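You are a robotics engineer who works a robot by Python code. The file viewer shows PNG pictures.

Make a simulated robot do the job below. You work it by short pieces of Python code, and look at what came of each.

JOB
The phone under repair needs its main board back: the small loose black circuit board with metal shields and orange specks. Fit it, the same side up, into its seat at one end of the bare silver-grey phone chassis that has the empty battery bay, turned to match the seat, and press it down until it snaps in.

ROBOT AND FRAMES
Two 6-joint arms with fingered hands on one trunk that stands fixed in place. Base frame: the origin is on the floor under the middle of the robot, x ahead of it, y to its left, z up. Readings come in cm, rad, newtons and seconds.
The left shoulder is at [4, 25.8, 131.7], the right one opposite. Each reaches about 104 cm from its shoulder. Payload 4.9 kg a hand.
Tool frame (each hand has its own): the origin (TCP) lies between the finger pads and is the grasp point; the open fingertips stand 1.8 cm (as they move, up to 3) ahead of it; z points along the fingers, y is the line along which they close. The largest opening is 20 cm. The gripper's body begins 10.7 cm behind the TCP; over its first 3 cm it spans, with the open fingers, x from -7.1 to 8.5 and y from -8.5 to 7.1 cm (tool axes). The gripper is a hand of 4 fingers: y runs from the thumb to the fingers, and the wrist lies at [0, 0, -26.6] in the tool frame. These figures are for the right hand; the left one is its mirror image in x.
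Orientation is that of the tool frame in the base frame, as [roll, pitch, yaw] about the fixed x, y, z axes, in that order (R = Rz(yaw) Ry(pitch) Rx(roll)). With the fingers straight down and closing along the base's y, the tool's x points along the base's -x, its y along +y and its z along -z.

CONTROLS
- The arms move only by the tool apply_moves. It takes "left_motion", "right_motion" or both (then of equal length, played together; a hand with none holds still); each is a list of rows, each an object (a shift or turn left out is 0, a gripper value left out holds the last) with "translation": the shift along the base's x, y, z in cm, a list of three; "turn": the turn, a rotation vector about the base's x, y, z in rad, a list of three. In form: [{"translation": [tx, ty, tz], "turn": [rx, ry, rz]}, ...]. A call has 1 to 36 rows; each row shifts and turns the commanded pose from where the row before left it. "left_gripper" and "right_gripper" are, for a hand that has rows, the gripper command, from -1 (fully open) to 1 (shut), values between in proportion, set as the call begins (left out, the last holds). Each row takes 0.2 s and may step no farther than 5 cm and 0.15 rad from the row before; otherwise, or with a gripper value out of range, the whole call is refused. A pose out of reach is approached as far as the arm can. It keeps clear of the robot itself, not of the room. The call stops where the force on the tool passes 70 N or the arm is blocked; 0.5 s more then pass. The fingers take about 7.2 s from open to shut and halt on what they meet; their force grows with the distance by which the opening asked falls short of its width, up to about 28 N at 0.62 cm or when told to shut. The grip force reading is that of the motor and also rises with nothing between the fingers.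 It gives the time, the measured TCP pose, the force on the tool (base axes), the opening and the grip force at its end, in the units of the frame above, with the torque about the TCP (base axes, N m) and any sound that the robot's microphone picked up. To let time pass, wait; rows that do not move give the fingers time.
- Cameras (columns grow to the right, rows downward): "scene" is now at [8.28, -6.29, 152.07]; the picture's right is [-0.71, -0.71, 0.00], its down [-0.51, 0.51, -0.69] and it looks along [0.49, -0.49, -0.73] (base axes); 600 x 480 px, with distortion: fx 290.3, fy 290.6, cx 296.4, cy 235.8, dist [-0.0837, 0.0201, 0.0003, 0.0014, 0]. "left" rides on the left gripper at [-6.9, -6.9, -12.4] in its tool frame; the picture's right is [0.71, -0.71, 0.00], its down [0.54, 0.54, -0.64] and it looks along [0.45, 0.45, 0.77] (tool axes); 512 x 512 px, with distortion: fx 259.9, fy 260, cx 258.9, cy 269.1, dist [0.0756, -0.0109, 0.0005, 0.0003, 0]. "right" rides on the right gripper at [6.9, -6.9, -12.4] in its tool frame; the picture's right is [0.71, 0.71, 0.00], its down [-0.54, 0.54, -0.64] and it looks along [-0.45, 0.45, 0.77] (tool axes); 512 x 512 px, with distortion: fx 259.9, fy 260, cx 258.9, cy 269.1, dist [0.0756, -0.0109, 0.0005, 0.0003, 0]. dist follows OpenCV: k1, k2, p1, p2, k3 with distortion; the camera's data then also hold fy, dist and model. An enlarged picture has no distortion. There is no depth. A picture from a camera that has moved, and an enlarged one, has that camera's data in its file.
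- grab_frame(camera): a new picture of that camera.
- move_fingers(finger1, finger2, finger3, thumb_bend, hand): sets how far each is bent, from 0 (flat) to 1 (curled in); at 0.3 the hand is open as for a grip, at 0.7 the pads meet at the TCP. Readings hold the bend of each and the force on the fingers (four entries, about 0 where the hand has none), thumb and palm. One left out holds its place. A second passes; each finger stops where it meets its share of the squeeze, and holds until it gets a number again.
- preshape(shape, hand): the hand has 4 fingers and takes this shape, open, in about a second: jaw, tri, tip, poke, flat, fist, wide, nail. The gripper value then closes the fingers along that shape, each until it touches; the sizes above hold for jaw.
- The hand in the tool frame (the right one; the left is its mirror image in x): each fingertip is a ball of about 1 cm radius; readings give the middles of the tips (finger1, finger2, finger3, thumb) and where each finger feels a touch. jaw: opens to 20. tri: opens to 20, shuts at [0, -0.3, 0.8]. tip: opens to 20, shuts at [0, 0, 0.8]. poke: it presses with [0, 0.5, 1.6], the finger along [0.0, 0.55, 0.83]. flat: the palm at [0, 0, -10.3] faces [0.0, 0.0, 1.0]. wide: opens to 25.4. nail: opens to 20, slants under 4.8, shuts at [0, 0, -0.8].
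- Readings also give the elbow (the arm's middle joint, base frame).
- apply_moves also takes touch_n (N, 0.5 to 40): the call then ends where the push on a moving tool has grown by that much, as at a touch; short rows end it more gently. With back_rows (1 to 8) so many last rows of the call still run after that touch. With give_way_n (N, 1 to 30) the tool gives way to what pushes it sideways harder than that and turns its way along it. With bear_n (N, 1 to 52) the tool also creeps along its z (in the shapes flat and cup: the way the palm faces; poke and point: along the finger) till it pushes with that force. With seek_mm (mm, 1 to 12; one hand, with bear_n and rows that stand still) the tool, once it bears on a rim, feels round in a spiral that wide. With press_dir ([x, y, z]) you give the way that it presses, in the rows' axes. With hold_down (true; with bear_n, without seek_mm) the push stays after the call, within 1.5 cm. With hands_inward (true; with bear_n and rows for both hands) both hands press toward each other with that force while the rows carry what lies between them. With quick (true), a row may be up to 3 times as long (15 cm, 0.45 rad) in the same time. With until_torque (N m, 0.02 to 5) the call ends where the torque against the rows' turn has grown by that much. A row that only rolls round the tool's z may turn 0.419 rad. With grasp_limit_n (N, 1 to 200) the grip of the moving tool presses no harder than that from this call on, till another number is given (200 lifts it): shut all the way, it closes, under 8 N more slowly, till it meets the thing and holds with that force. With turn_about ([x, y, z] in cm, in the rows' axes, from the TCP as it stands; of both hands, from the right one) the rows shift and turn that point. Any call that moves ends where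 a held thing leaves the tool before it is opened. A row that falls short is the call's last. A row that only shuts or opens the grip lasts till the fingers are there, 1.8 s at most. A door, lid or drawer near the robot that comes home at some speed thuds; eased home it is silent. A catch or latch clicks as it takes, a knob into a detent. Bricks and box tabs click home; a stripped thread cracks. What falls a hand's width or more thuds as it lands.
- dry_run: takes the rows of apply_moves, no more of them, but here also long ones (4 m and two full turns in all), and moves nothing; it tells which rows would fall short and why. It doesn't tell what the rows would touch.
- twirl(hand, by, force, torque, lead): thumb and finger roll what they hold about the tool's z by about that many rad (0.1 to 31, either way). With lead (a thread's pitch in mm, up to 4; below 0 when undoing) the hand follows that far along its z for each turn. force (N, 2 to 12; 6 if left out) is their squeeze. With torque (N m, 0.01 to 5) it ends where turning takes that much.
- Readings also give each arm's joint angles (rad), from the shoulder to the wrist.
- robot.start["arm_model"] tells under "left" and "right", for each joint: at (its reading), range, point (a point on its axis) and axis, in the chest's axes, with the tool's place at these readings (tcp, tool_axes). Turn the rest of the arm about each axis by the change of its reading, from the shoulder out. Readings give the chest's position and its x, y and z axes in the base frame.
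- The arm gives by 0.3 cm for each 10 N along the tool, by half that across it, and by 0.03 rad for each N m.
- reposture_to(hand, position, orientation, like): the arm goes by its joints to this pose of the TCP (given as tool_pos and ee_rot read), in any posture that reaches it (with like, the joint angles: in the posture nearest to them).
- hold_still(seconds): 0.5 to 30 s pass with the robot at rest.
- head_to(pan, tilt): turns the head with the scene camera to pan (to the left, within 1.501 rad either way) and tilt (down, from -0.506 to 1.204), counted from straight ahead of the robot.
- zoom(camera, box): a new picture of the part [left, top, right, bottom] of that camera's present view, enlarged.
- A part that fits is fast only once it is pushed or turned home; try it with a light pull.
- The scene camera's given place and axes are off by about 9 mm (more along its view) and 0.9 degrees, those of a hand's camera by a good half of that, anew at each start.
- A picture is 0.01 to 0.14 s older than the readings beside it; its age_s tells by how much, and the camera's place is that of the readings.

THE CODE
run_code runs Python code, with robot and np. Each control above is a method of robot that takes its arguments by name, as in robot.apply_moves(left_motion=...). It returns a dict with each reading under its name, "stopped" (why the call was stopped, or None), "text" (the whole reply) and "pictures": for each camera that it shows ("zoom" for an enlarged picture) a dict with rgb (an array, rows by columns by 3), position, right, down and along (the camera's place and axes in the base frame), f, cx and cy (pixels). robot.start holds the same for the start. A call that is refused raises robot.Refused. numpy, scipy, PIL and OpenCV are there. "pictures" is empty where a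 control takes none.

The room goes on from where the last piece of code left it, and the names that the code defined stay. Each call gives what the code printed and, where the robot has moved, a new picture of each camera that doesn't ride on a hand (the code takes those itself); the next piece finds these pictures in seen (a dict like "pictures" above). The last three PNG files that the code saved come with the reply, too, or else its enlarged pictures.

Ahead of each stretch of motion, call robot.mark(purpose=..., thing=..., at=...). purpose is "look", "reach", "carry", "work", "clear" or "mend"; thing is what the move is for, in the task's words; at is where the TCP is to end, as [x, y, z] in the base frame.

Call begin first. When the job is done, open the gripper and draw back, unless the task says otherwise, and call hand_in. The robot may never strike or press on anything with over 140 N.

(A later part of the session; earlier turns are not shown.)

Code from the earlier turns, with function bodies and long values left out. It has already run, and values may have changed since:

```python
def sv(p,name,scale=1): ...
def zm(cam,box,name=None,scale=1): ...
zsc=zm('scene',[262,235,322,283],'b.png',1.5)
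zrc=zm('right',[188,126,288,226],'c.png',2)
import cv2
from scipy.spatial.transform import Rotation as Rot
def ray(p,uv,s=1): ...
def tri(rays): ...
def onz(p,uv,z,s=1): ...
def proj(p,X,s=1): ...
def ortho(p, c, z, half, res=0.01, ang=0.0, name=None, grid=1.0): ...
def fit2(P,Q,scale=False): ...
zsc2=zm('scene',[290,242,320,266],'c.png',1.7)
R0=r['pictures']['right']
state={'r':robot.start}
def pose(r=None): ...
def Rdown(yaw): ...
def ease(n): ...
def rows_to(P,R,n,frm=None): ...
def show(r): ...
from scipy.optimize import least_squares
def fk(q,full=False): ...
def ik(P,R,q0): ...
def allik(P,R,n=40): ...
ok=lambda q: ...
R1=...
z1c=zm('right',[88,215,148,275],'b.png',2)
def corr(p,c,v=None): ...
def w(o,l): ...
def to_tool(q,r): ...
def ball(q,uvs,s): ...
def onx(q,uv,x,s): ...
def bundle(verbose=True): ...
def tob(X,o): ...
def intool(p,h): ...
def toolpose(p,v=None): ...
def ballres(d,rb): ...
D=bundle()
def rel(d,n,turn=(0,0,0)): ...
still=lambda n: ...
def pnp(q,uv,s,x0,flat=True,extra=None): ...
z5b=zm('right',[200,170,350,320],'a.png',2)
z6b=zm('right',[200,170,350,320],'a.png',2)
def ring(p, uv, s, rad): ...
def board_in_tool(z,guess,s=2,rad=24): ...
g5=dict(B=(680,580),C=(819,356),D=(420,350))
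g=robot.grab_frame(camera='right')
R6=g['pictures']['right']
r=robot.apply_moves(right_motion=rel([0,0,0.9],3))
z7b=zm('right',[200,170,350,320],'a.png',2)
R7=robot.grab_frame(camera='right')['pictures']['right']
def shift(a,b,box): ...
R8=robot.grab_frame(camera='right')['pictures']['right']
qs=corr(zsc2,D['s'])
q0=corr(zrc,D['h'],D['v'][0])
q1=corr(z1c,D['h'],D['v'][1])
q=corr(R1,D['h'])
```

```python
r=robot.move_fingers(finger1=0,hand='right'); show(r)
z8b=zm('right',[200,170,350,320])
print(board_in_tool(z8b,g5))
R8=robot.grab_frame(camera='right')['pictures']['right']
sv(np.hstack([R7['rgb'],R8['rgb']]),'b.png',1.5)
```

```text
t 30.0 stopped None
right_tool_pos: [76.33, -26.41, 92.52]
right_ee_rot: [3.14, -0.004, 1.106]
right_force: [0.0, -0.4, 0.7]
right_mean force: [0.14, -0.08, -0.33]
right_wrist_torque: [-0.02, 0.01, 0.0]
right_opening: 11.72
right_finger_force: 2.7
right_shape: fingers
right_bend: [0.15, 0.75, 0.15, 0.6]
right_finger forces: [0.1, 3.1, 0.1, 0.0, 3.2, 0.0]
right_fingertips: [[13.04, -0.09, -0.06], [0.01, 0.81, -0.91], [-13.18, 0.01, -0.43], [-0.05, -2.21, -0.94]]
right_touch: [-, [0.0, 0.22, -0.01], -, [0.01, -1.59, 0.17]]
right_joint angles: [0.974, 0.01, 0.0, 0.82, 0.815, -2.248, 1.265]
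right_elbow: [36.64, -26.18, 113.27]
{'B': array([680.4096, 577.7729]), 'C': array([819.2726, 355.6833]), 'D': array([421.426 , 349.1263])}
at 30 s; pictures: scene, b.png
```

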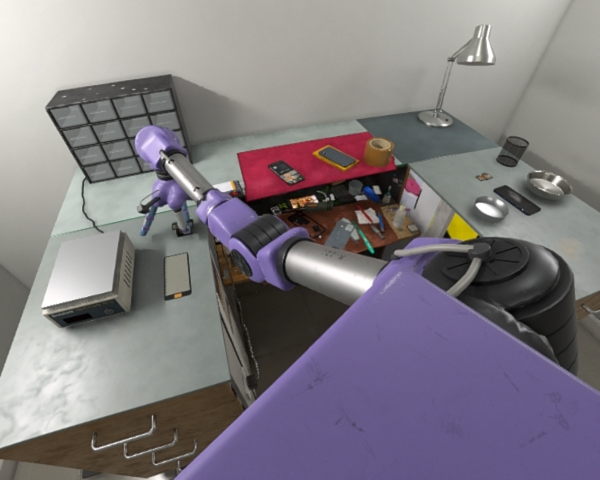

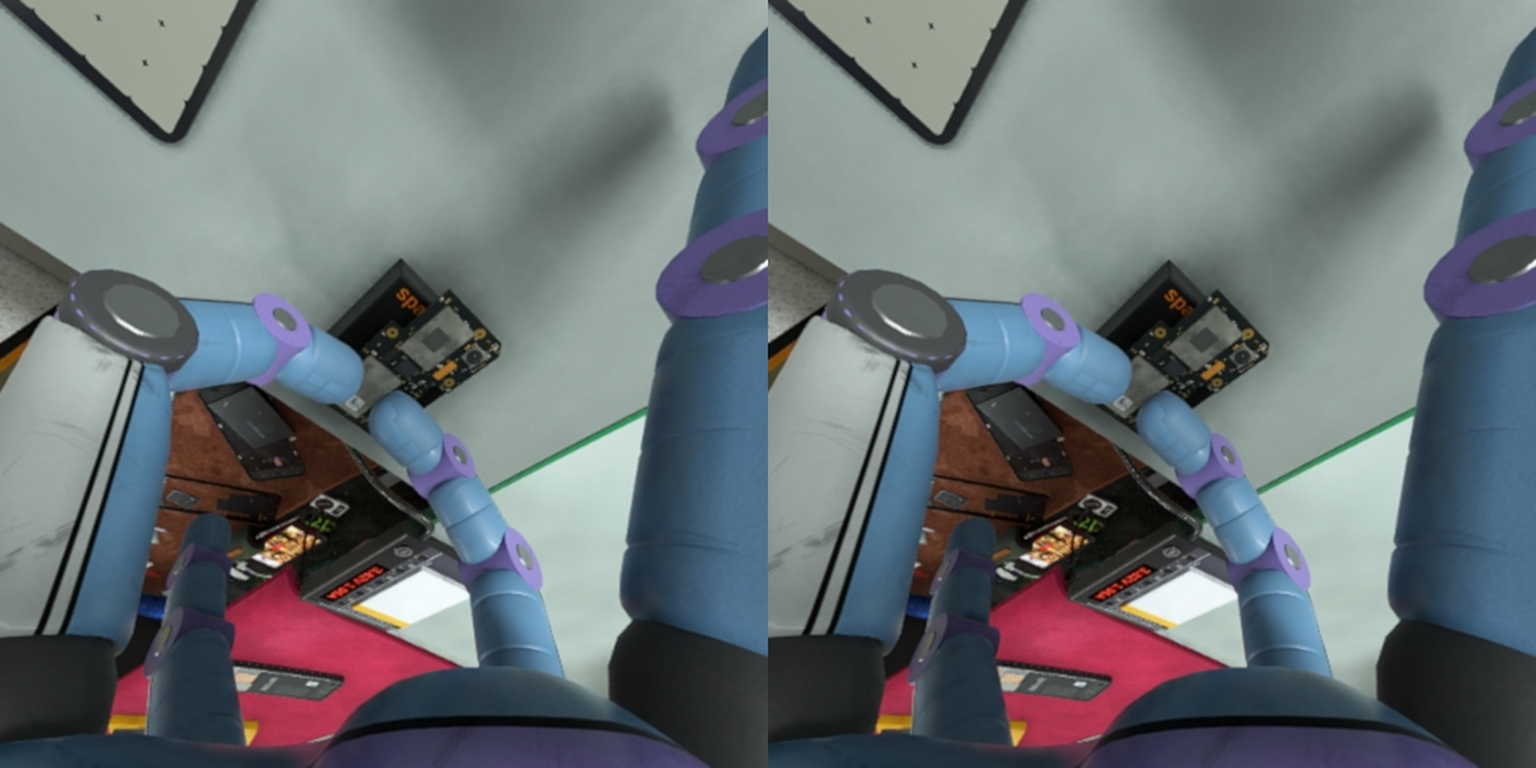

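```python
from scipy.interpolate import CubicSpline
uv8=board_in_tool(z8b,g5)
q=corr(z8b,D['h']);o8,e=pnp(q,uv8,2,D['b']);print(o8,e)
p8,Rt8=toolpose(z8b);tb=tob(p8,o8);print('tcp in board',tb,Rt8.as_euler('xyz'))
dyaw=D['c'][3]-o8[3]
Tseat=w(D['c'],tb+[0,0,0.13]);print(Tseat,dyaw)
Thov=Tseat+[0,0,2.6]
def spline_rows(W,n,rv,frac=0.75,start=0.0):
    W=np.array(W,float);s=np.r_[0,np.cumsum(np.linalg.norm(np.diff(W,axis=0),axis=1))]
    P=CubicSpline(s,W,bc_type='natural')(ease(n)*s[-1])
    t=np.clip((np.linspace(0,1,n+1)-start)/(frac-start),0,1);A=t*t*(3-2*t)
    return [dict(translation=d.tolist(),turn=(np.array(rv)*k).tolist()) for d,k in zip(np.diff(P,axis=0),np.diff(A))],P,A
rows,P,A=spline_rows([p8,p8+[-1.2,-1.2,1.8],(70,-33,95),(61,-42,94),(52.5,-51,89),(50.5,-54.8,81),Thov],36,[0,0,dyaw],0.85,0.05)
for p_,a_ in list(zip(P,A))[::3]:
    an=1.106+dyaw*a_;f1=p_+14.5*np.array([np.cos(an),np.sin(an),0])
    print(p_.round(1),f1.round(1),'shelf gap %.1f'%(88.95-f1[:2]@[.905,-.425]-1),'counter gap %.1f'%(f1[:2]@[-.46,-.888]+6.3-1))
print(robot.dry_run(right_motion=rows)['text'])
```

```text
[ 76.6867 -25.1292  92.5456  -2.028   -0.       0.    ] 0.3166498598138787
tcp in board [1.2945 0.0795 0.11  ] [ 3.141  -0.0027  1.1056]
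[ 53.8039 -56.3636  70.7362] -1.3181394213486723
[ 76.2 -26.3  92.7] [ 82.7 -13.4  92.7] shelf gap 7.4 counter gap -20.9
[ 75.7 -26.8  93.5] [ 82.3 -13.9  93.5] shelf gap 7.6 counter gap -20.2
[ 74.1 -28.4  95.1] [ 81.6 -16.   95.1] shelf gap 7.3 counter gap -18.0
[ 71.1 -31.8  95.2] [ 80.1 -20.4  95.2] shelf gap 6.8 counter gap -13.4
[ 67.1 -36.   94.6] [ 78.  -26.3  94.6] shelf gap 6.2 counter gap -7.2
[ 62.8 -40.3  94.3] [ 75.3 -33.   94.3] shelf gap 5.8 counter gap -0.1
[ 58.1 -44.9  93.2] [ 71.8 -40.3  93.2] shelf gap 5.8 counter gap 8.1
[ 53.9 -49.5  90.6] [ 68.2 -47.6  90.6] shelf gap 6.0 counter gap 16.2
[ 51.1 -52.9  86. ] [ 65.5 -53.4  86. ] shelf gap 5.9 counter gap 22.5
[ 50.5 -54.8  80.9] [ 64.8 -57.1  80.9] shelf gap 5.0 counter gap 26.2
[ 51.8 -55.8  76.9] [ 66.  -58.8  76.9] shelf gap 3.2 counter gap 27.1
[ 53.3 -56.2  74.3] [ 67.4 -59.3  74.3] shelf gap 1.7 counter gap 26.9
[ 53.8 -56.4  73.3] [ 68.  -59.4  73.3] shelf gap 1.2 counter gap 26.8
right hand would fall short: row 15 (row 15: joint 5 at its end (1 is at the shoulder); short by 1.1 cm and 0.035 rad; another posture of the arm reaches the last pose)
right fingertips at the last pose, as now bent (base frame): [[66.6, -59.2, 73.3], [53.7, -57.3, 74.1], [41.0, -53.7, 73.6], [54.4, -54.3, 74.1]]
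at 30 s; pictures: scene
```

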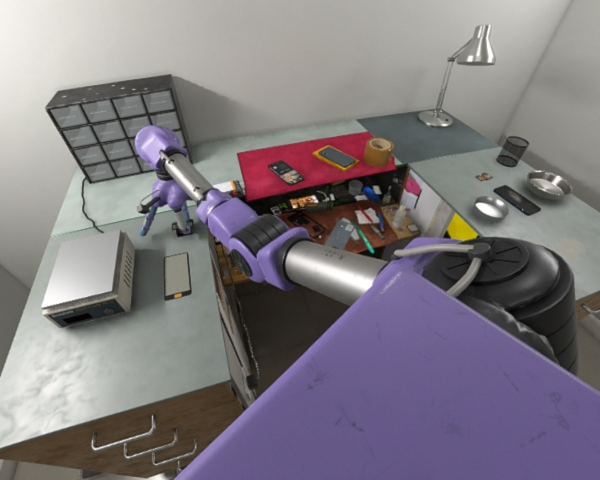

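```python
rows,P,A=spline_rows([p8,p8+[-0.8,-1.2,1.0],(72.5,-32.5,94.2),(68,-38,93.6),(61.5,-44,91.3),(54,-51,86),(51.5,-54.8,79.5),Thov],36,[0,0,dyaw],0.9,0.1)
qq=np.array(state['r']['right_joint angles'])
for p_,a_ in list(zip(P,A))[::2]:
    an=1.106+dyaw*a_;f1=p_+13.5*np.array([np.cos(an),np.sin(an),0]);qq,_=ik(p_,Rdown(an),qq)
    print(p_.round(1),f1.round(1),'shelf gap %.1f'%(88.95-f1[:2]@[.905,-.425]-2),'counter gap %.1f'%(f1[:2]@[-.46,-.888]+6.3-2),qq[5].round(2))
print(robot.dry_run(right_motion=rows)['text'])
```

```text
[ 76.2 -26.3  92.7] [ 82.2 -14.3  92.7] shelf gap 6.5 counter gap -20.9 -2.26
[ 76.  -26.6  92.9] [ 82.  -14.6  92.9] shelf gap 6.5 counter gap -20.5 -2.28
[ 75.4 -27.5  93.6] [ 81.5 -15.4  93.6] shelf gap 6.7 counter gap -19.5 -2.34
[ 74.5 -29.1  94.2] [ 80.8 -17.2  94.2] shelf gap 6.5 counter gap -17.6 -2.41
[ 73.2 -31.4  94.3] [ 80.2 -19.9  94.3] shelf gap 5.9 counter gap -14.9 -2.48
[ 71.4 -34.1  94.1] [ 79.4 -23.2  94.1] shelf gap 5.3 counter gap -11.6 -2.55
[ 69.1 -36.8  93.8] [ 78.2 -26.8  93.8] shelf gap 4.8 counter gap -7.9 -2.62
[ 66.5 -39.5  93.2] [ 76.7 -30.6  93.2] shelf gap 4.5 counter gap -3.8 -2.69
[ 63.6 -42.1  92.2] [ 74.9 -34.7  92.2] shelf gap 4.4 counter gap 0.7 -2.7
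[ 60.6 -44.8  90.9] [ 72.8 -38.9  90.9] shelf gap 4.5 counter gap 5.4 -2.66
[ 57.8 -47.3  89.3] [ 70.6 -43.2  89.3] shelf gap 4.7 counter gap 10.2 -2.56
[ 55.2 -49.8  87.3] [ 68.5 -47.4  87.3] shelf gap 4.8 counter gap 14.9 -2.42
[ 53.1 -52.   84.8] [ 66.6 -51.2  84.8] shelf gap 4.9 counter gap 19.1 -2.27
[ 51.8 -53.7  81.9] [ 65.3 -54.4  81.9] shelf gap 4.8 counter gap 22.5 -2.14
[ 51.5 -54.9  79.1] [ 64.9 -56.7  79.1] shelf gap 4.1 counter gap 24.8 -2.05
[ 52.2 -55.6  76.7] [ 65.4 -58.1  76.7] shelf gap 3.0 counter gap 25.8 -1.99
[ 53.  -56.1  74.9] [ 66.2 -58.9  74.9] shelf gap 2.0 counter gap 26.1 -1.94
[ 53.6 -56.3  73.7] [ 66.8 -59.1  73.7] shelf gap 1.4 counter gap 26.1 -1.91
[ 53.8 -56.4  73.3] [ 67.  -59.2  73.3] shelf gap 1.2 counter gap 26.1 -1.9
every row is in reach
right fingertips at the last pose, as now bent (base frame): [[66.6, -59.1, 73.3], [53.8, -57.2, 74.2], [41.0, -53.7, 73.6], [54.4, -54.3, 74.2]]
at 30 s; pictures: scene
```

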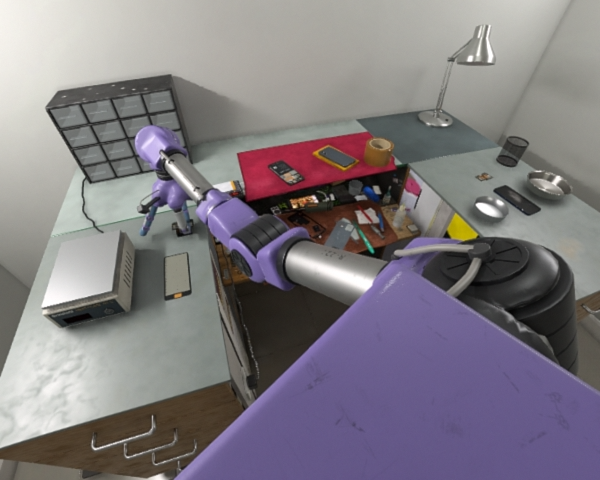

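```python
robot.mark(purpose='carry',thing='main board',at=Tseat.tolist())
r=robot.apply_moves(right_motion=rows); show(r)
r9=r
z9b=zm('right',[200,170,350,320])
print(board_in_tool(z9b,g5))
R9=robot.grab_frame(camera='right')['pictures']['right'];sv(R9,'a.png',2)
z9c=zm('right',[190,140,360,310],'b.png',2)
zs10=zm('scene',[255,205,345,277],'c.png',1.7)
```

```text
t 37.5 stopped None
right_tool_pos: [53.84, -56.55, 73.35]
right_ee_rot: [-3.141, -0.004, -0.203]
right_force: [-0.1, 0.4, 0.8]
right_wrist_torque: [0.01, 0.02, -0.01]
right_opening: 11.72
right_finger_force: 3.5
right_shape: fingers
right_bend: [0.15, 0.75, 0.15, 0.6]
right_finger forces: [0.0, 3.0, 0.1, 0.0, 2.9, 0.1]
right_fingertips: [[13.04, -0.09, -0.06], [0.01, 0.81, -0.91], [-13.3, 0.03, -0.56], [-0.05, -2.21, -0.94]]
right_touch: [-, [0.06, 0.19, -0.04], -, [-0.02, -1.59, 0.14]]
right_joint angles: [0.262, 0.613, 0.0, 1.241, 1.196, -1.888, 2.192]
right_elbow: [15.25, -47.28, 102.79]
right joints allow a turn about the tool's z of: [0.698, -5.061]
{'B': array([679.9947, 576.9679]), 'C': array([818.5743, 354.1482]), 'D': array([421.2451, 348.1333])}
at 38 s; pictures: scene, a.png, b.png, c.png
```

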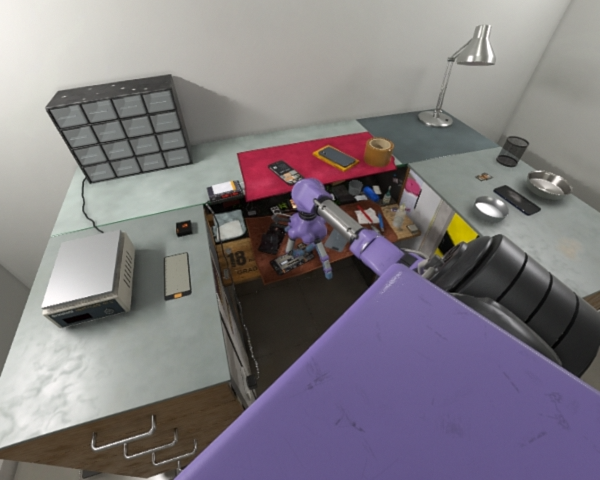

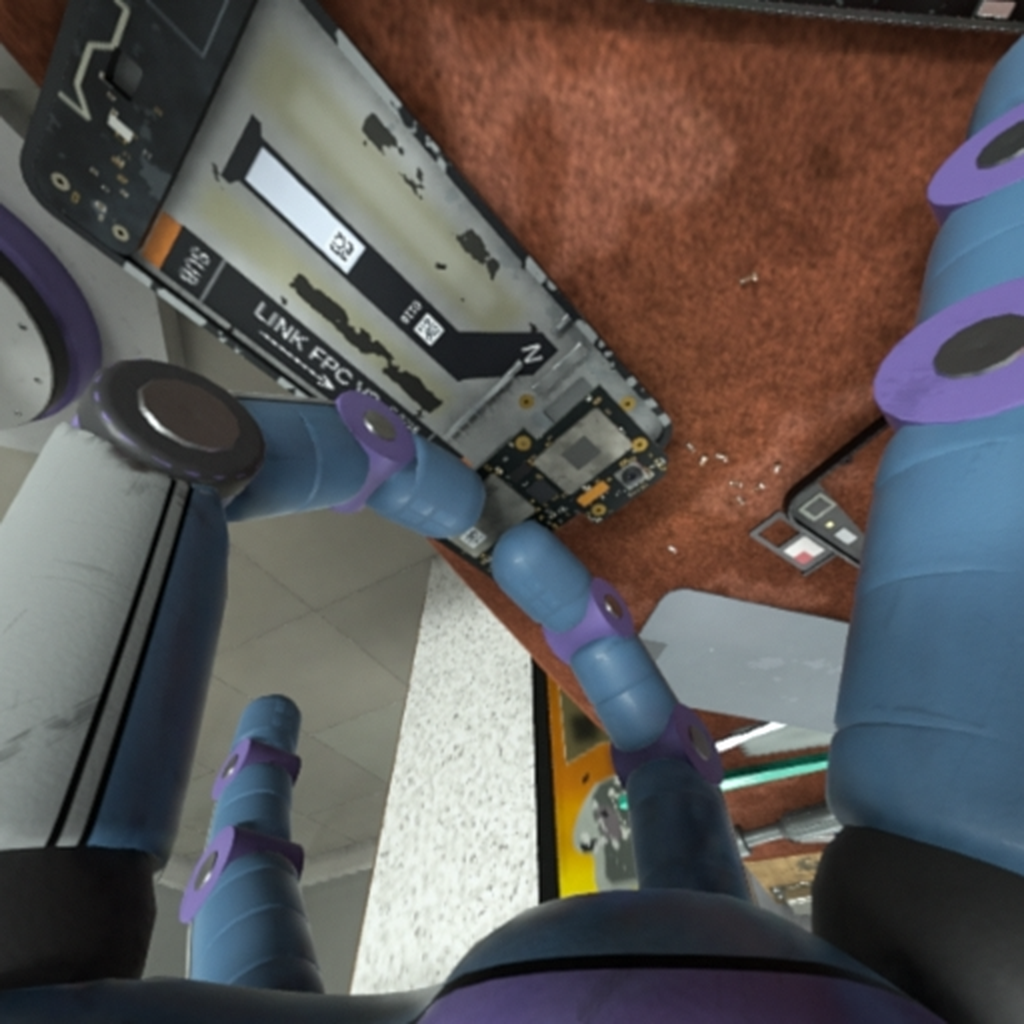

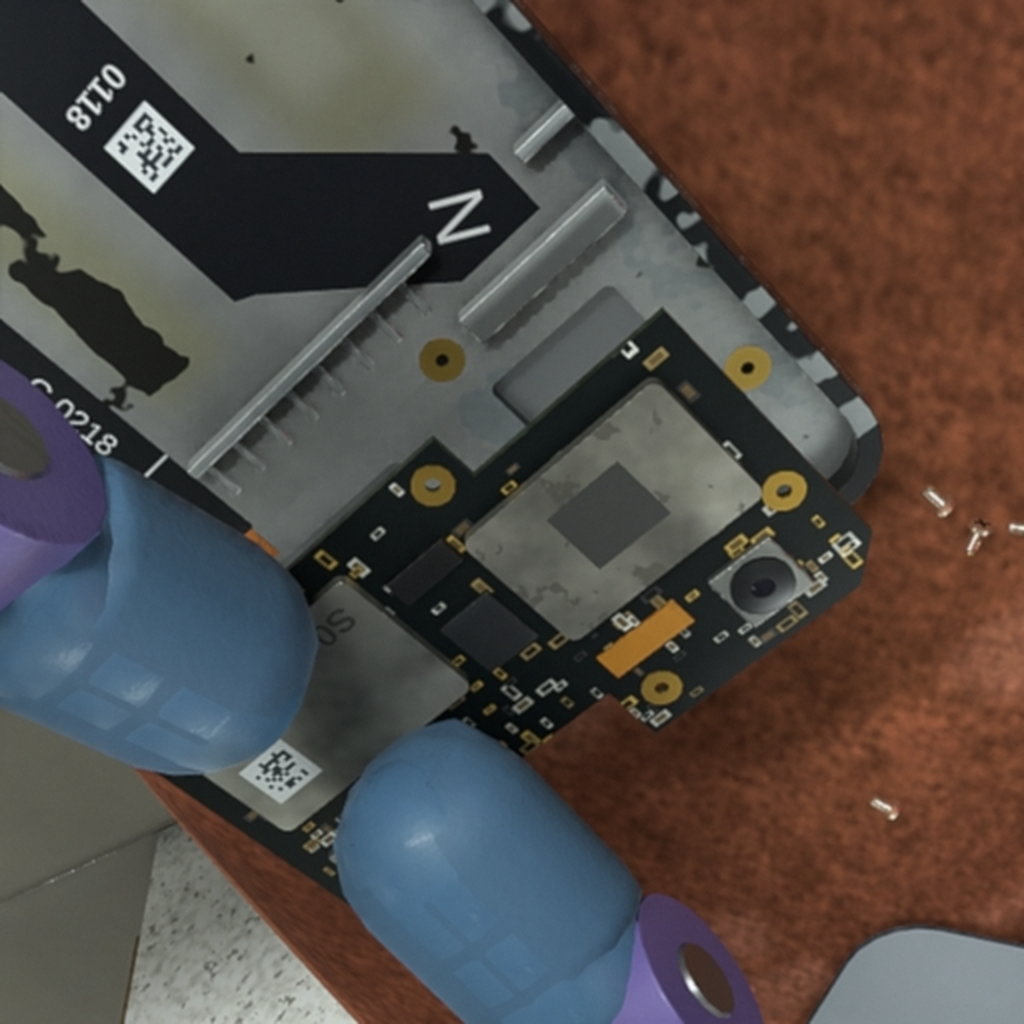

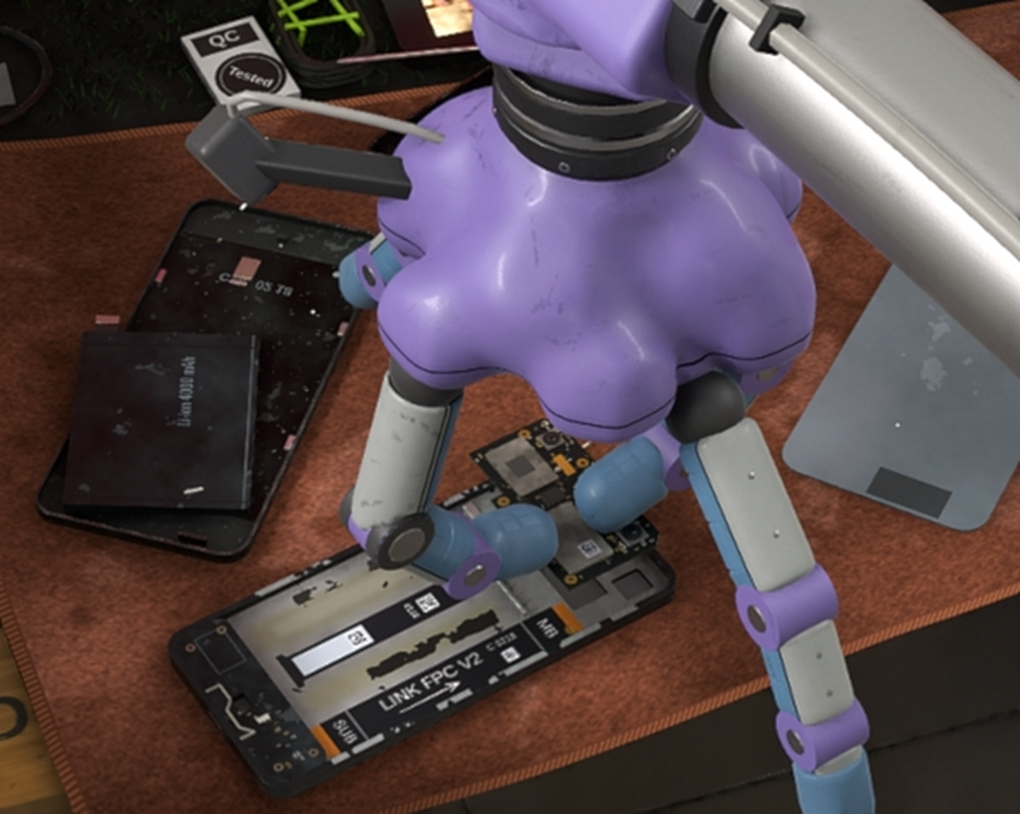

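```python
def align(z,gb,gc,rb=22,rc=21):
    q=corr(z,D['h']);ub=board_in_tool(z,gb,2,rb);uc=board_in_tool(z,gc,2,rc)
    p,R=toolpose(z)
    ob,eb=pnp(q,ub,2,np.r_[D['c'][:2],p[2],D['c'][3]]);oc,ec=pnp(q,uc,2,D['c'])
    print(ub,uc);print('board',ob,eb,'seat',oc,ec);print('board in seat',tob(ob[:3],oc),'yaw',ob[3]-oc[3],'tool',p,R.as_euler('xyz'))
    return ob,oc
ob9,oc9=align(z9c,dict(B=(661,687),C=(784,491),D=(433,485)),dict(C=(748,368),D=(442,360)))
q0=corr(zrc,D['h'],D['v'][0]);qs=corr(zs10,D['s']);qs0=corr(zsc,D['s'])
for a_,b_ in (((98,929),(343,329)),((337,879),(289,442)),((503,943),(194,490)),((96,982),(313,312))):
    X,e=tri([ray(q0,a_,2),ray(qs,b_,1.7)]);print(tob(X,D['c']),e)
X,e=tri([ray(q0,(98,929),2),ray(corr(R9,D['h']),(995,9),2)]);print(tob(X,D['c']),e)
ortho(q0,w(D['c'],(-10,0))[:2],71.0,4,res=0.01,ang=D['c'][3],name='a.png')
ortho(corr(z9c,D['h']),oc9[:2],oc9[2],4,res=0.008,ang=oc9[3],name='b.png')
zs11=zm('scene',[290,238,322,264],'c.png',1.7)
```

```text
{'B': array([661.2485, 687.272 ]), 'C': array([783.8254, 490.4182]), 'D': array([432.3654, 485.179 ])} {'C': array([747.5166, 367.2038]), 'D': array([441.6978, 359.6607])}
board [ 55.0116 -56.4388  73.1062  -3.3379  -0.       0.    ] 0.287439024877699 seat [ 55.0217 -56.5592  70.5452  -3.3464  -0.       0.    ] 5.684341886080801e-13
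board in seat [ 0.0344 -0.1159  2.561 ] yaw 0.008503425433543654 tool [ 53.7316 -56.2587  73.238 ] [-3.1392 -0.0037 -0.2058]
[-12.6114  -0.6645  -0.0837] [0.01, 0.01]
[-9.0151 -5.0059 -0.0301] [0.0, 0.0]
[-8.6683 -8.8922  0.2634] [0.01, 0.01]
[-14.0119  -1.0572  -0.2102] [0.02, 0.02]
[-12.4818  -0.6735   0.1002] [0.03, 0.03]
at 38 s; pictures: a.png, b.png, c.png
```

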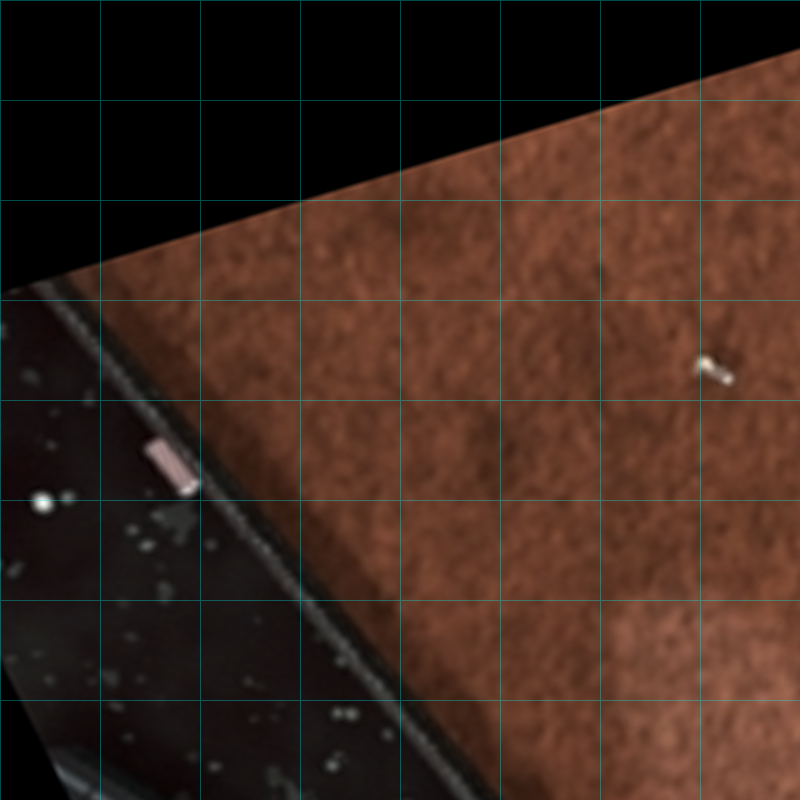

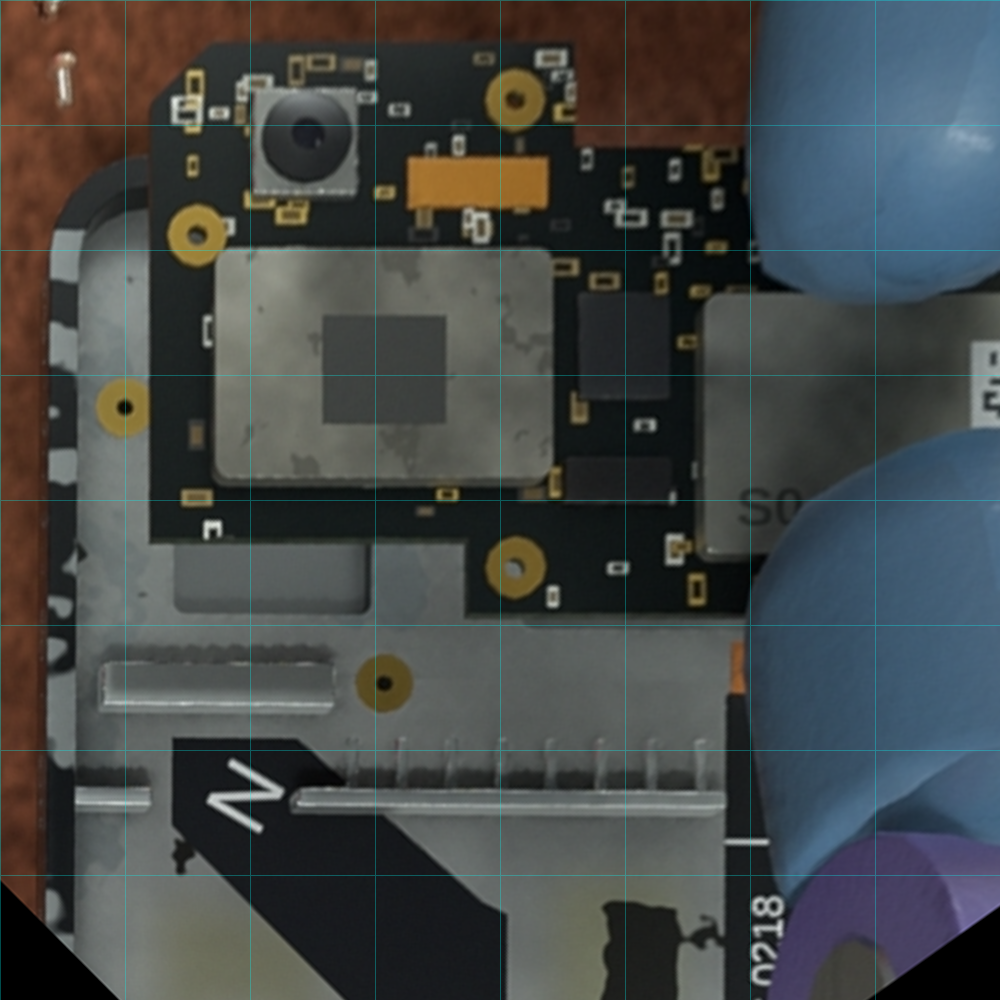

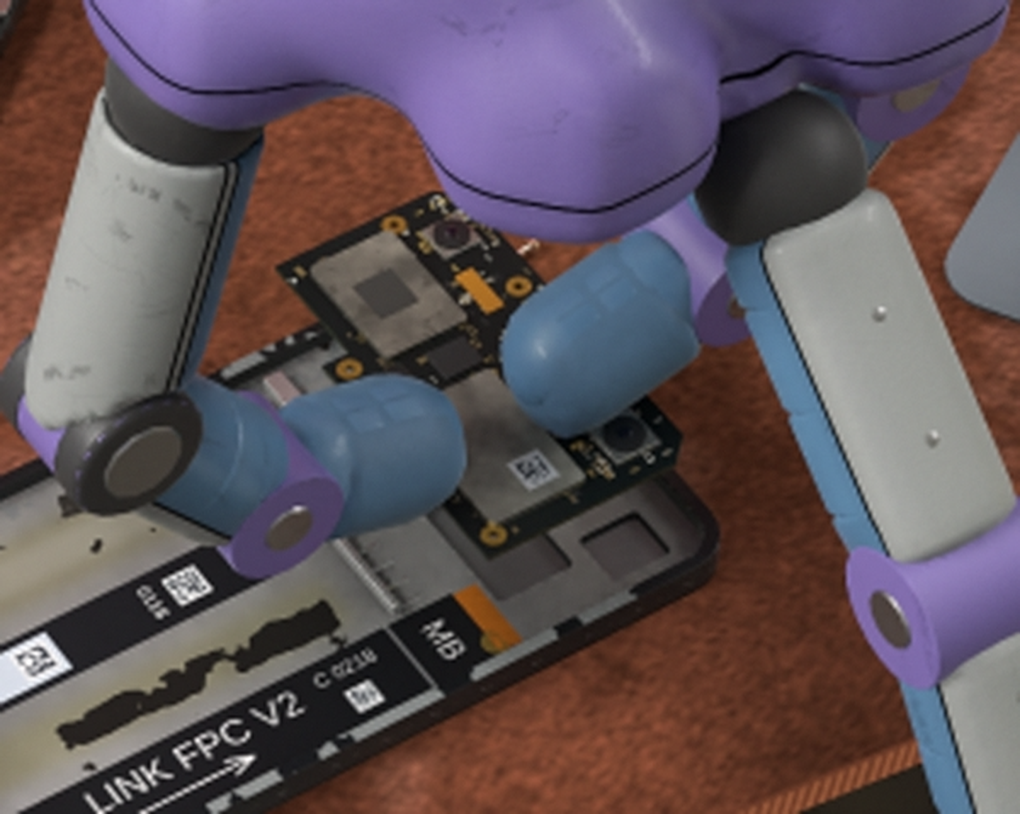

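```python
def corr_move(ob,oc,z,h):
    p,R=toolpose(z);t=tob(p,ob[:4]);return w(oc[:4],t+[0,0,h])-p,oc[3]-ob[3]
d,dy=corr_move(ob9,oc9,z9c,0.85);print(d,dy)
r=robot.apply_moves(right_motion=rel(d,6,[0,0,dy])); show(r)
BOX=[200,160,350,310]
def look_align(name='a.png',h=0.8):
    z=zm('right',BOX,name,2);return z
z10=look_align()
zs12=zm('scene',[290,240,322,266],'b.png',1.7)
q=corr(z10,D['h']);print({k:proj(q,w(oc9,D['L'][k]),2) for k in 'CD'},toolpose(z10)[0])
```

```text
[ 0.0117 -0.1096 -1.711 ] -0.008503425433543654
t 39.1 stopped None
right_tool_pos: [54.01, -56.61, 71.52]
right_ee_rot: [-3.139, -0.004, -0.213]
right_force: [0.1, 0.0, -0.9]
right_wrist_torque: [0.02, -0.02, -0.02]
right_opening: 11.72
right_finger_force: 2.9
right_shape: fingers
right_bend: [0.15, 0.75, 0.15, 0.6]
right_finger forces: [0.0, 3.0, 0.0, 0.1, 2.8, 0.1]
right_fingertips: [[13.04, -0.09, -0.06], [0.01, 0.81, -0.91], [-13.3, 0.03, -0.56], [-0.05, -2.21, -0.94]]
right_touch: [-, [0.02, 0.23, -0.05], -, [0.05, -1.61, 0.1]]
right_joint angles: [0.271, 0.593, 0.0, 1.192, 1.152, -1.84, 2.157]
right_elbow: [15.37, -46.36, 102.73]
right joints allow a turn about the tool's z of: [0.698, -5.061]
{'C': array([793.2422, 387.6633]), 'D': array([419.2894, 382.2324])} [ 53.9215 -56.2555  71.5834]
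at 39 s; pictures: scene, a.png, b.png
```

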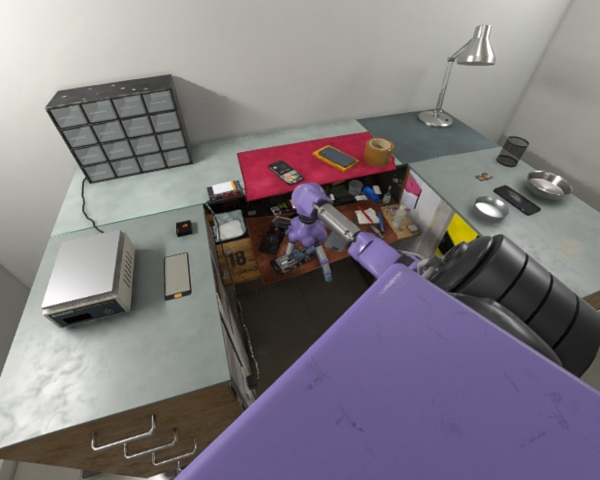

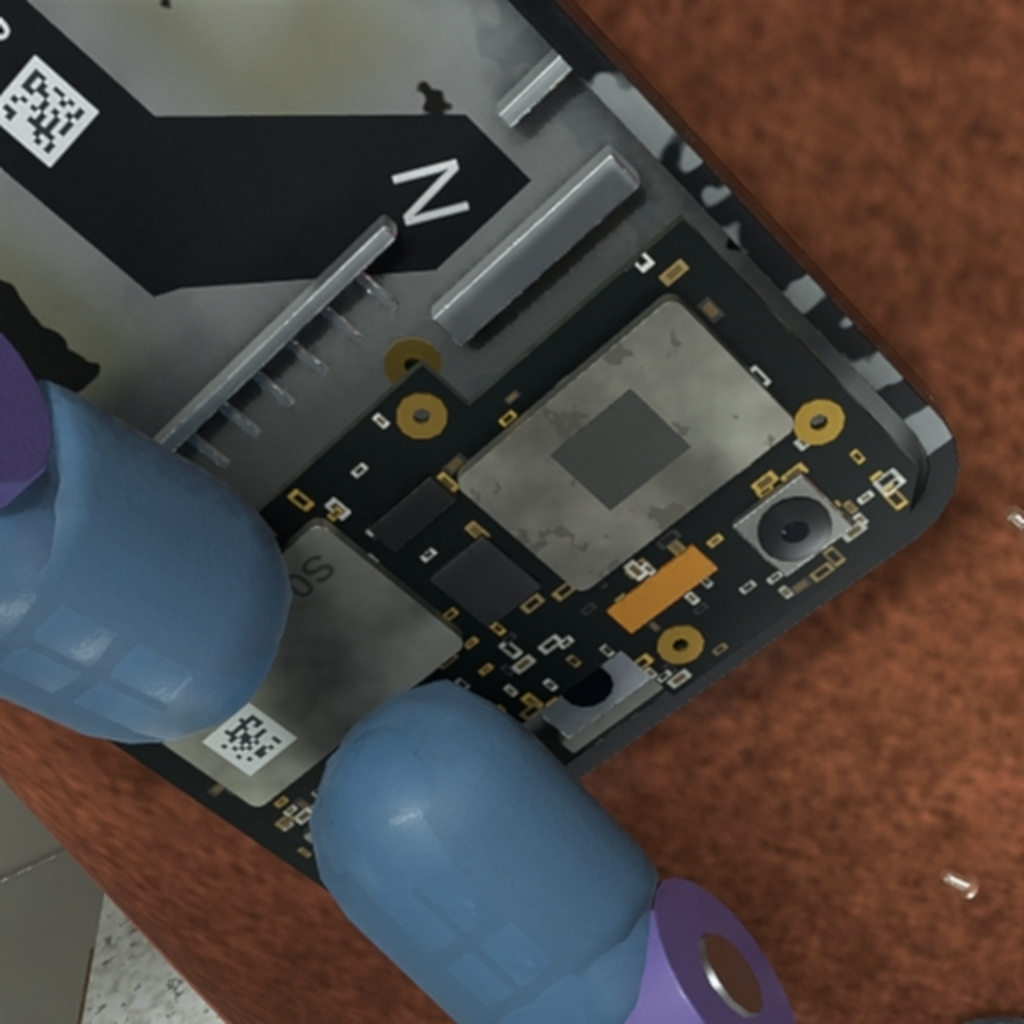

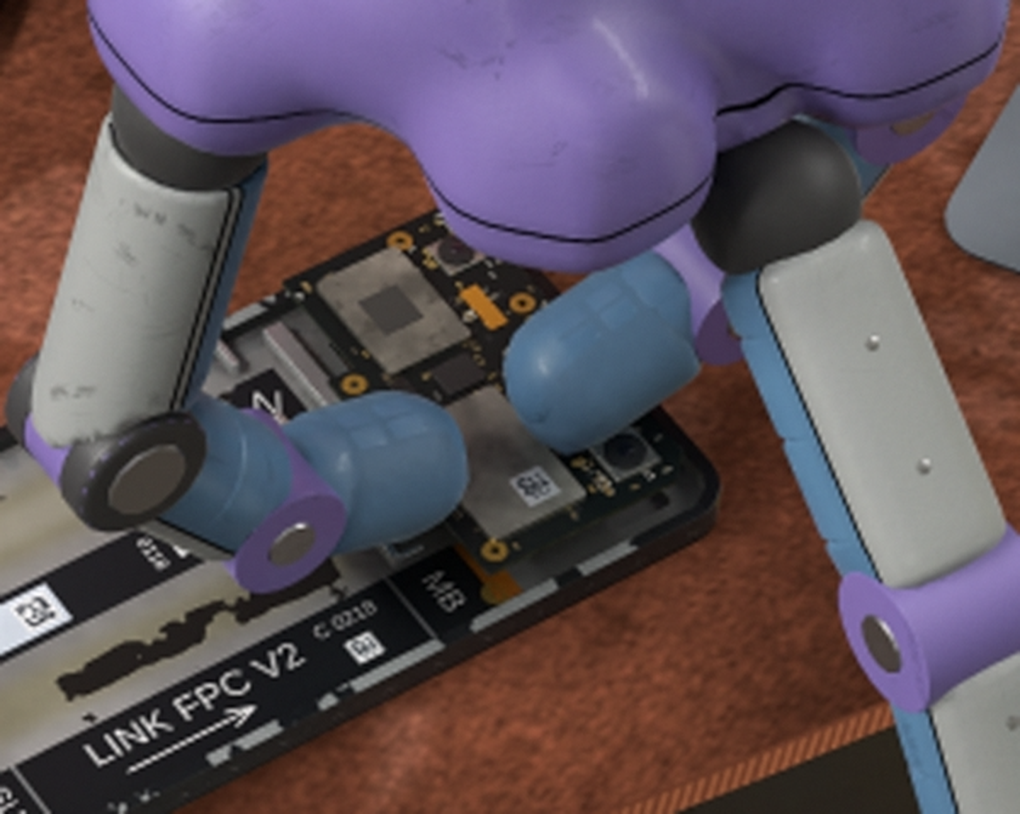

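```python
from scipy.ndimage import map_coordinates,gaussian_filter
def projN(q,X):
    d=X-q['position'];z=d@q['along'];return np.c_[q['cx']+q['f']*(d@q['right'])/z,q['cy']+q['f']*(d@q['down'])/z]
def wN(o,L):
    R=Rot.from_euler('xyz',[o[4] if len(o)>4 else 0,o[5] if len(o)>4 else 0,o[3]]);return o[:3]+R.apply(L)
def samp(q,X,sig):
    g=gaussian_filter(q['rgb'].astype(float).mean(2),sig);uv=projN(q,X);return map_coordinates(g,[uv[:,1],uv[:,0]],order=1,mode='nearest')
def gridpts(x0,x1,y0,y1,st=0.03):
    X,Y=np.meshgrid(np.arange(x0,x1,st),np.arange(y0,y1,st));return np.c_[X.ravel(),Y.ravel(),np.zeros(X.size)]
FL=np.vstack([gridpts(-2.8,0.3,-4.9,-2.7),gridpts(-2.72,-1.75,-2.7,-1.8)])
q9=corr(z9c,D['h'])
def reg(q,o0,L,qref,oref,sigs=(8,4,2,1)):
    x=np.array(o0[:4],float)
    for sg in sigs:
        a_=samp(qref,wN(oref,L),sg*0.82);a_=(a_-a_.mean())/a_.std()
        g=gaussian_filter(q['rgb'].astype(float).mean(2),sg)
        def f(dx):
            uv=projN(q,wN(x+dx-1,L));b_=map_coordinates(g,[uv[:,1],uv[:,0]],order=1,mode='nearest');return (b_-b_.mean())/b_.std()-a_
        s=least_squares(f,np.ones(4),diff_step=1e-3);x=x+s.x-1
    return x,np.sqrt(np.mean(s.fun**2))
gB=dict(B=(680,644),C=(818,422),D=(421,415))
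def align2(z,gb=gB):
    q=corr(z,D['h']);p,R=toolpose(z);ub=board_in_tool(z,gb,2,24)
    ob,eb=pnp(q,ub,2,np.r_[D['c'][:2],p[2],D['c'][3]]);oc,ec=reg(q,oc9,FL,q9,oc9)
    print(ub);print('board',ob,eb,'seat',oc,ec);print('board in seat',tob(ob[:3],oc),'yaw',ob[3]-oc[3]);return ob,oc
ob10,oc10=align2(z10)
print(proj(corr(z10,D['h']),w(oc10,D['L']['D']),2))
# scene camera cross-check at the height found
qs=corr(zs12,D['s']);h=tob(ob10[:3],oc10)[2]
for k,uv in dict(B=(522,302),C=(400,240),D=(353.5,384),E=(494,550)).items(): print(k,tob(onz(qs,uv,D['c'][2]+h,1.7),D['c'])[:2]-D['L'][k])
```

```text
{'B': array([679.9983, 644.1159]), 'C': array([818.4537, 421.4996]), 'D': array([421.2637, 415.5852])}
board [ 55.1993 -56.4485  71.4534  -3.3473  -0.       0.    ] 0.4587940327586466 seat [ 55.1586 -56.3998  70.623   -3.3462] 0.19112126671508164
board in seat [-0.0497  0.0394  0.8304] yaw -0.0011864570622632797
[411.9234 364.3389]
B [-0.1287  0.0359]
C [-0.1261  0.0441]
D [-0.1464  0.0202]
E [-0.1649  0.0204]
at 39 s; pictures: none, as the robot has not moved
```

```python
qs2=corr(zsc2,D['s'])
ucs=board_in_tool(zsc2,dict(A=(596,419),B=(546,319),C=(425,258),D=(380,401.5)),1.7,13)
ocs,e=pnp(qs2,ucs,1.7,D['c'])
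bias=np.mean([tob(onz(qs2,uv,D['c'][2],1.7),D['c'])[:2]-D['L'][k] for k,uv in ucs.items()],0);print('bias',bias)
def joint(z,oc,zs,gs,gb=gB):
    q=corr(z,D['h']);qs=corr(zs,D['s']);ub=board_in_tool(z,gb,2,24);us=board_in_tool(zs,gs,1.7,11)
    ocs=np.r_[w(D['c'],bias),D['c'][3]]
    def loc(rr,o): a_=tob(rr[0],o);b_=tob(rr[0]+rr[1],o);return a_,b_-a_
    for k in us:
        if k in ub:
            X,e=tri([loc(ray(q,ub[k],2),oc),loc(ray(qs,us[k],1.7),ocs)]);print(k,X-np.r_[D['L'][k],0],e);h=X[2]
        else: print(k,tob(onz(qs,us[k],ocs[2]+h,1.7),ocs)-np.r_[D['L'][k],0],'assumed height')
joint(z10,oc10,zs12,dict(B=(522,302),C=(400,240),D=(353.5,384),E=(494,550)))
```

```text
bias [-0.0043 -0.0213]
B [-0.0694  0.0114  0.8821] [0.01, 0.01]
C [-0.0627  0.0195  0.8899] [0.01, 0.01]
D [-0.0783  0.0091  0.9041] [0.0, 0.0]
E [-0.1046  0.0041  0.9041] assumed height
at 39 s; pictures: none, as the robot has not moved
```

```python
aC=D['c'][3];E1=np.array([np.cos(aC),np.sin(aC),0]);E2=np.array([-np.sin(aC),np.cos(aC),0])
r=robot.apply_moves(right_motion=rel(0.07*E1-0.01*E2+[0,0,-0.3],5,0.04*E2)); show(r)
z11=look_align();zs13=zm('scene',[290,240,322,266],'b.png',1.7)
ob11,oc11=align2(z11)
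def guess_s(zs,h0,slope=0,off=(0,0)):
    qs=corr(zs,D['s']);return {k:proj(qs,w(D['c'],np.r_[D['L'][k]+bias+off,h0-slope*(D['L'][k][0]-1.3)]),1.7) for k in 'BCDE'}
joint(z11,oc11,zs13,guess_s(zs13,0.6,0.035))
```

```text
t 40.4 stopped None
right_tool_pos: [53.87, -56.36, 71.14]
right_ee_rot: [-3.141, -0.042, -0.215]
right_force: [-0.3, 0.7, -0.4]
right_wrist_torque: [-0.04, 0.04, 0.03]
right_opening: 11.72
right_finger_force: 3.4
right_shape: fingers
right_bend: [0.15, 0.75, 0.15, 0.6]
right_finger forces: [0.0, 3.0, 0.0, 0.0, 2.9, 0.0]
right_fingertips: [[13.04, -0.09, -0.06], [0.01, 0.81, -0.91], [-13.3, 0.03, -0.56], [-0.05, -2.21, -0.94]]
right_touch: [-, [0.02, 0.25, 0.01], -, [-0.02, -1.58, 0.12]]
right_joint angles: [0.23, 0.606, 0.0, 1.23, 1.143, -1.782, 2.149]
right_elbow: [14.01, -46.96, 102.43]
right joints allow a turn about the tool's z of: [0.698, -5.061]
{'B': array([679.8952, 644.1785]), 'C': array([818.4375, 421.3834]), 'D': array([421.2237, 415.4988])}
board [ 54.9975 -56.4672  71.2049  -3.3532  -0.       0.    ] 2.3536130751483597 seat [ 55.0445 -56.4975  70.58    -3.3449] 0.1755858509538554
board in seat [ 0.0521 -0.0202  0.6249] yaw -0.008332083524952516
B [ 0.0456 -0.044   0.6267] [0.01, 0.01]
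C [ 0.0488 -0.0281  0.7088] [0.0, 0.0]
D [ 0.0355 -0.0407  0.6554] [0.01, 0.01]
E [ 0.109  -0.1228  0.6554] assumed height
at 40 s; pictures: scene, a.png, b.png
```

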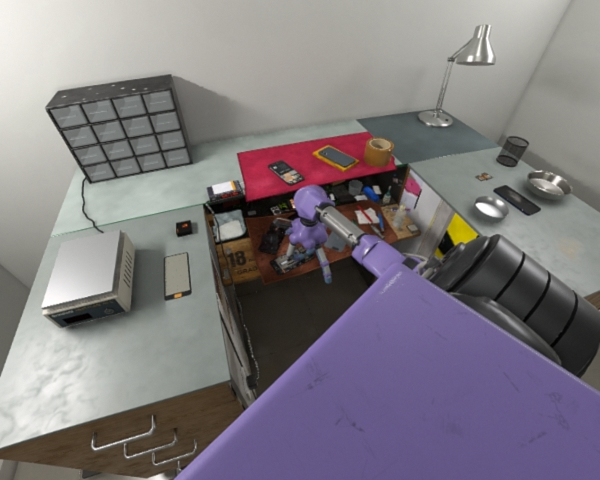

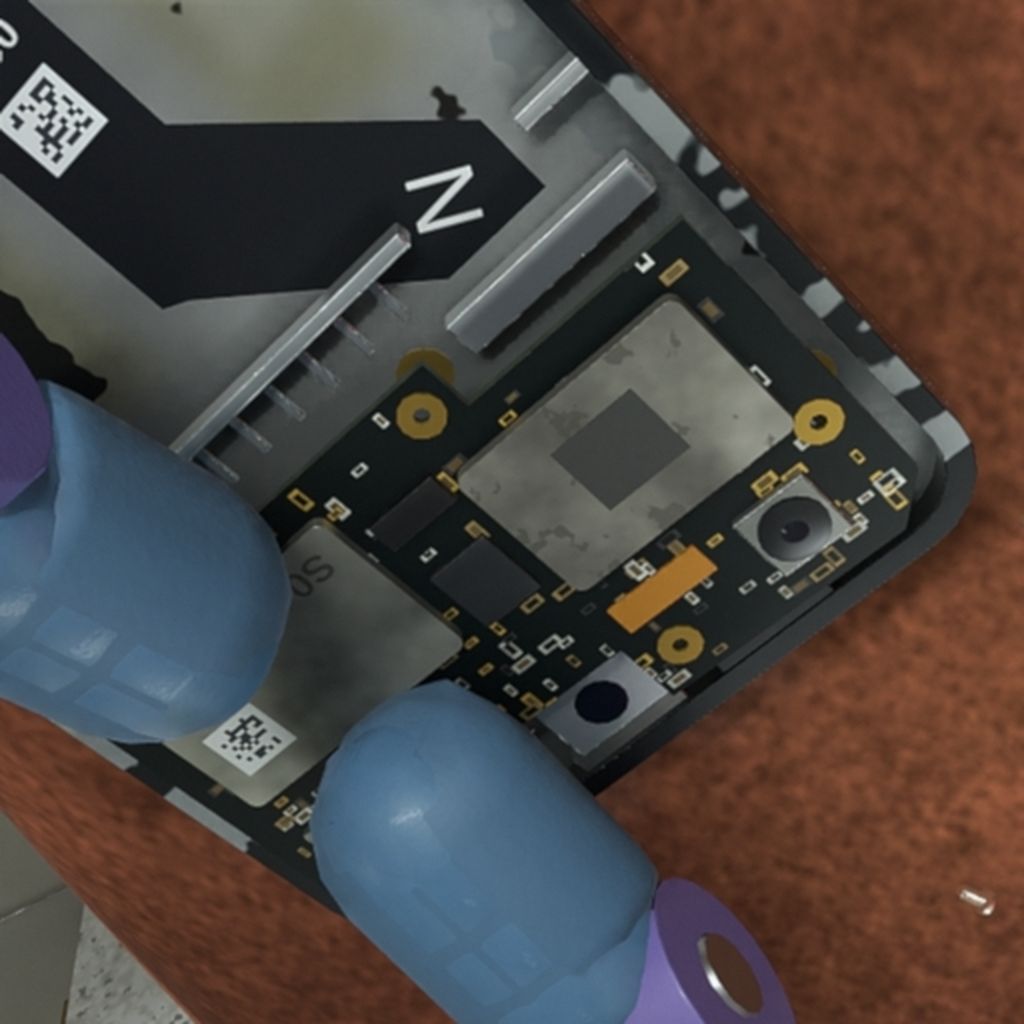

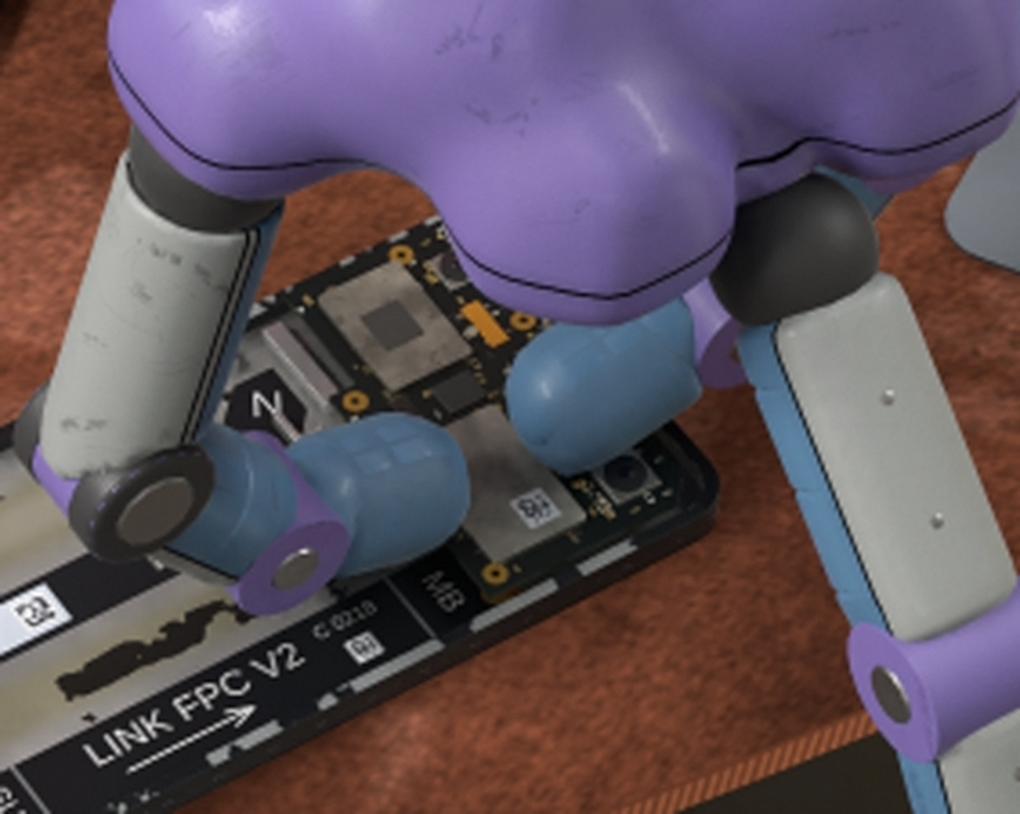

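```python
rows=rel(-0.035*E1+0.045*E2+[0,0,-0.06],2,[0,0,0.004])+rel([0,0,-0.28],3)
r=robot.apply_moves(right_motion=rows,touch_n=3); show(r)
z12=look_align();zs14=zm('scene',[290,240,322,266],'b.png',1.7)
ob12,oc12=align2(z12)
g_=guess_s(zs14,0.25,0.035);g_.pop('B');joint(z12,oc12,zs14,g_)
```

```text
t 41.8 stopped None
right_tool_pos: [53.94, -56.64, 70.86]
right_ee_rot: [-3.139, -0.038, -0.214]
right_force: [-0.6, 0.1, 0.4]
right_wrist_torque: [-0.01, 0.01, -0.02]
right_opening: 11.72
right_finger_force: 2.9
right_shape: fingers
right_bend: [0.15, 0.75, 0.15, 0.6]
right_finger forces: [0.0, 3.2, 0.0, 0.1, 3.4, 0.1]
right_fingertips: [[13.04, -0.09, -0.06], [0.01, 0.81, -0.91], [-13.3, 0.03, -0.56], [-0.05, -2.21, -0.94]]
right_touch: [-, [0.01, 0.21, 0.07], -, [-0.04, -1.52, 0.07]]
right_joint angles: [0.236, 0.6, 0.0, 1.216, 1.134, -1.773, 2.136]
right_elbow: [14.54, -46.72, 102.37]
right joints allow a turn about the tool's z of: [0.873, -5.061]
{'B': array([679.7182, 643.4329]), 'C': array([817.6476, 419.4967]), 'D': array([421.1178, 414.2211])}
board [ 55.1063 -56.5639  70.9534  -3.3538  -0.       0.    ] 1.7928302049328977 seat [ 55.0901 -56.5214  70.6724  -3.345 ] 0.24426629490753138
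board in seat [-0.0245  0.0384  0.281 ] yaw -0.00886205640831994
C [-0.0243  0.0431  0.3453] [0.0, 0.0]
D [-0.0384  0.0296  0.298 ] [0.0, 0.0]
E [ 0.0162 -0.0271  0.298 ] assumed height
at 42 s; pictures: scene, a.png, b.png
```

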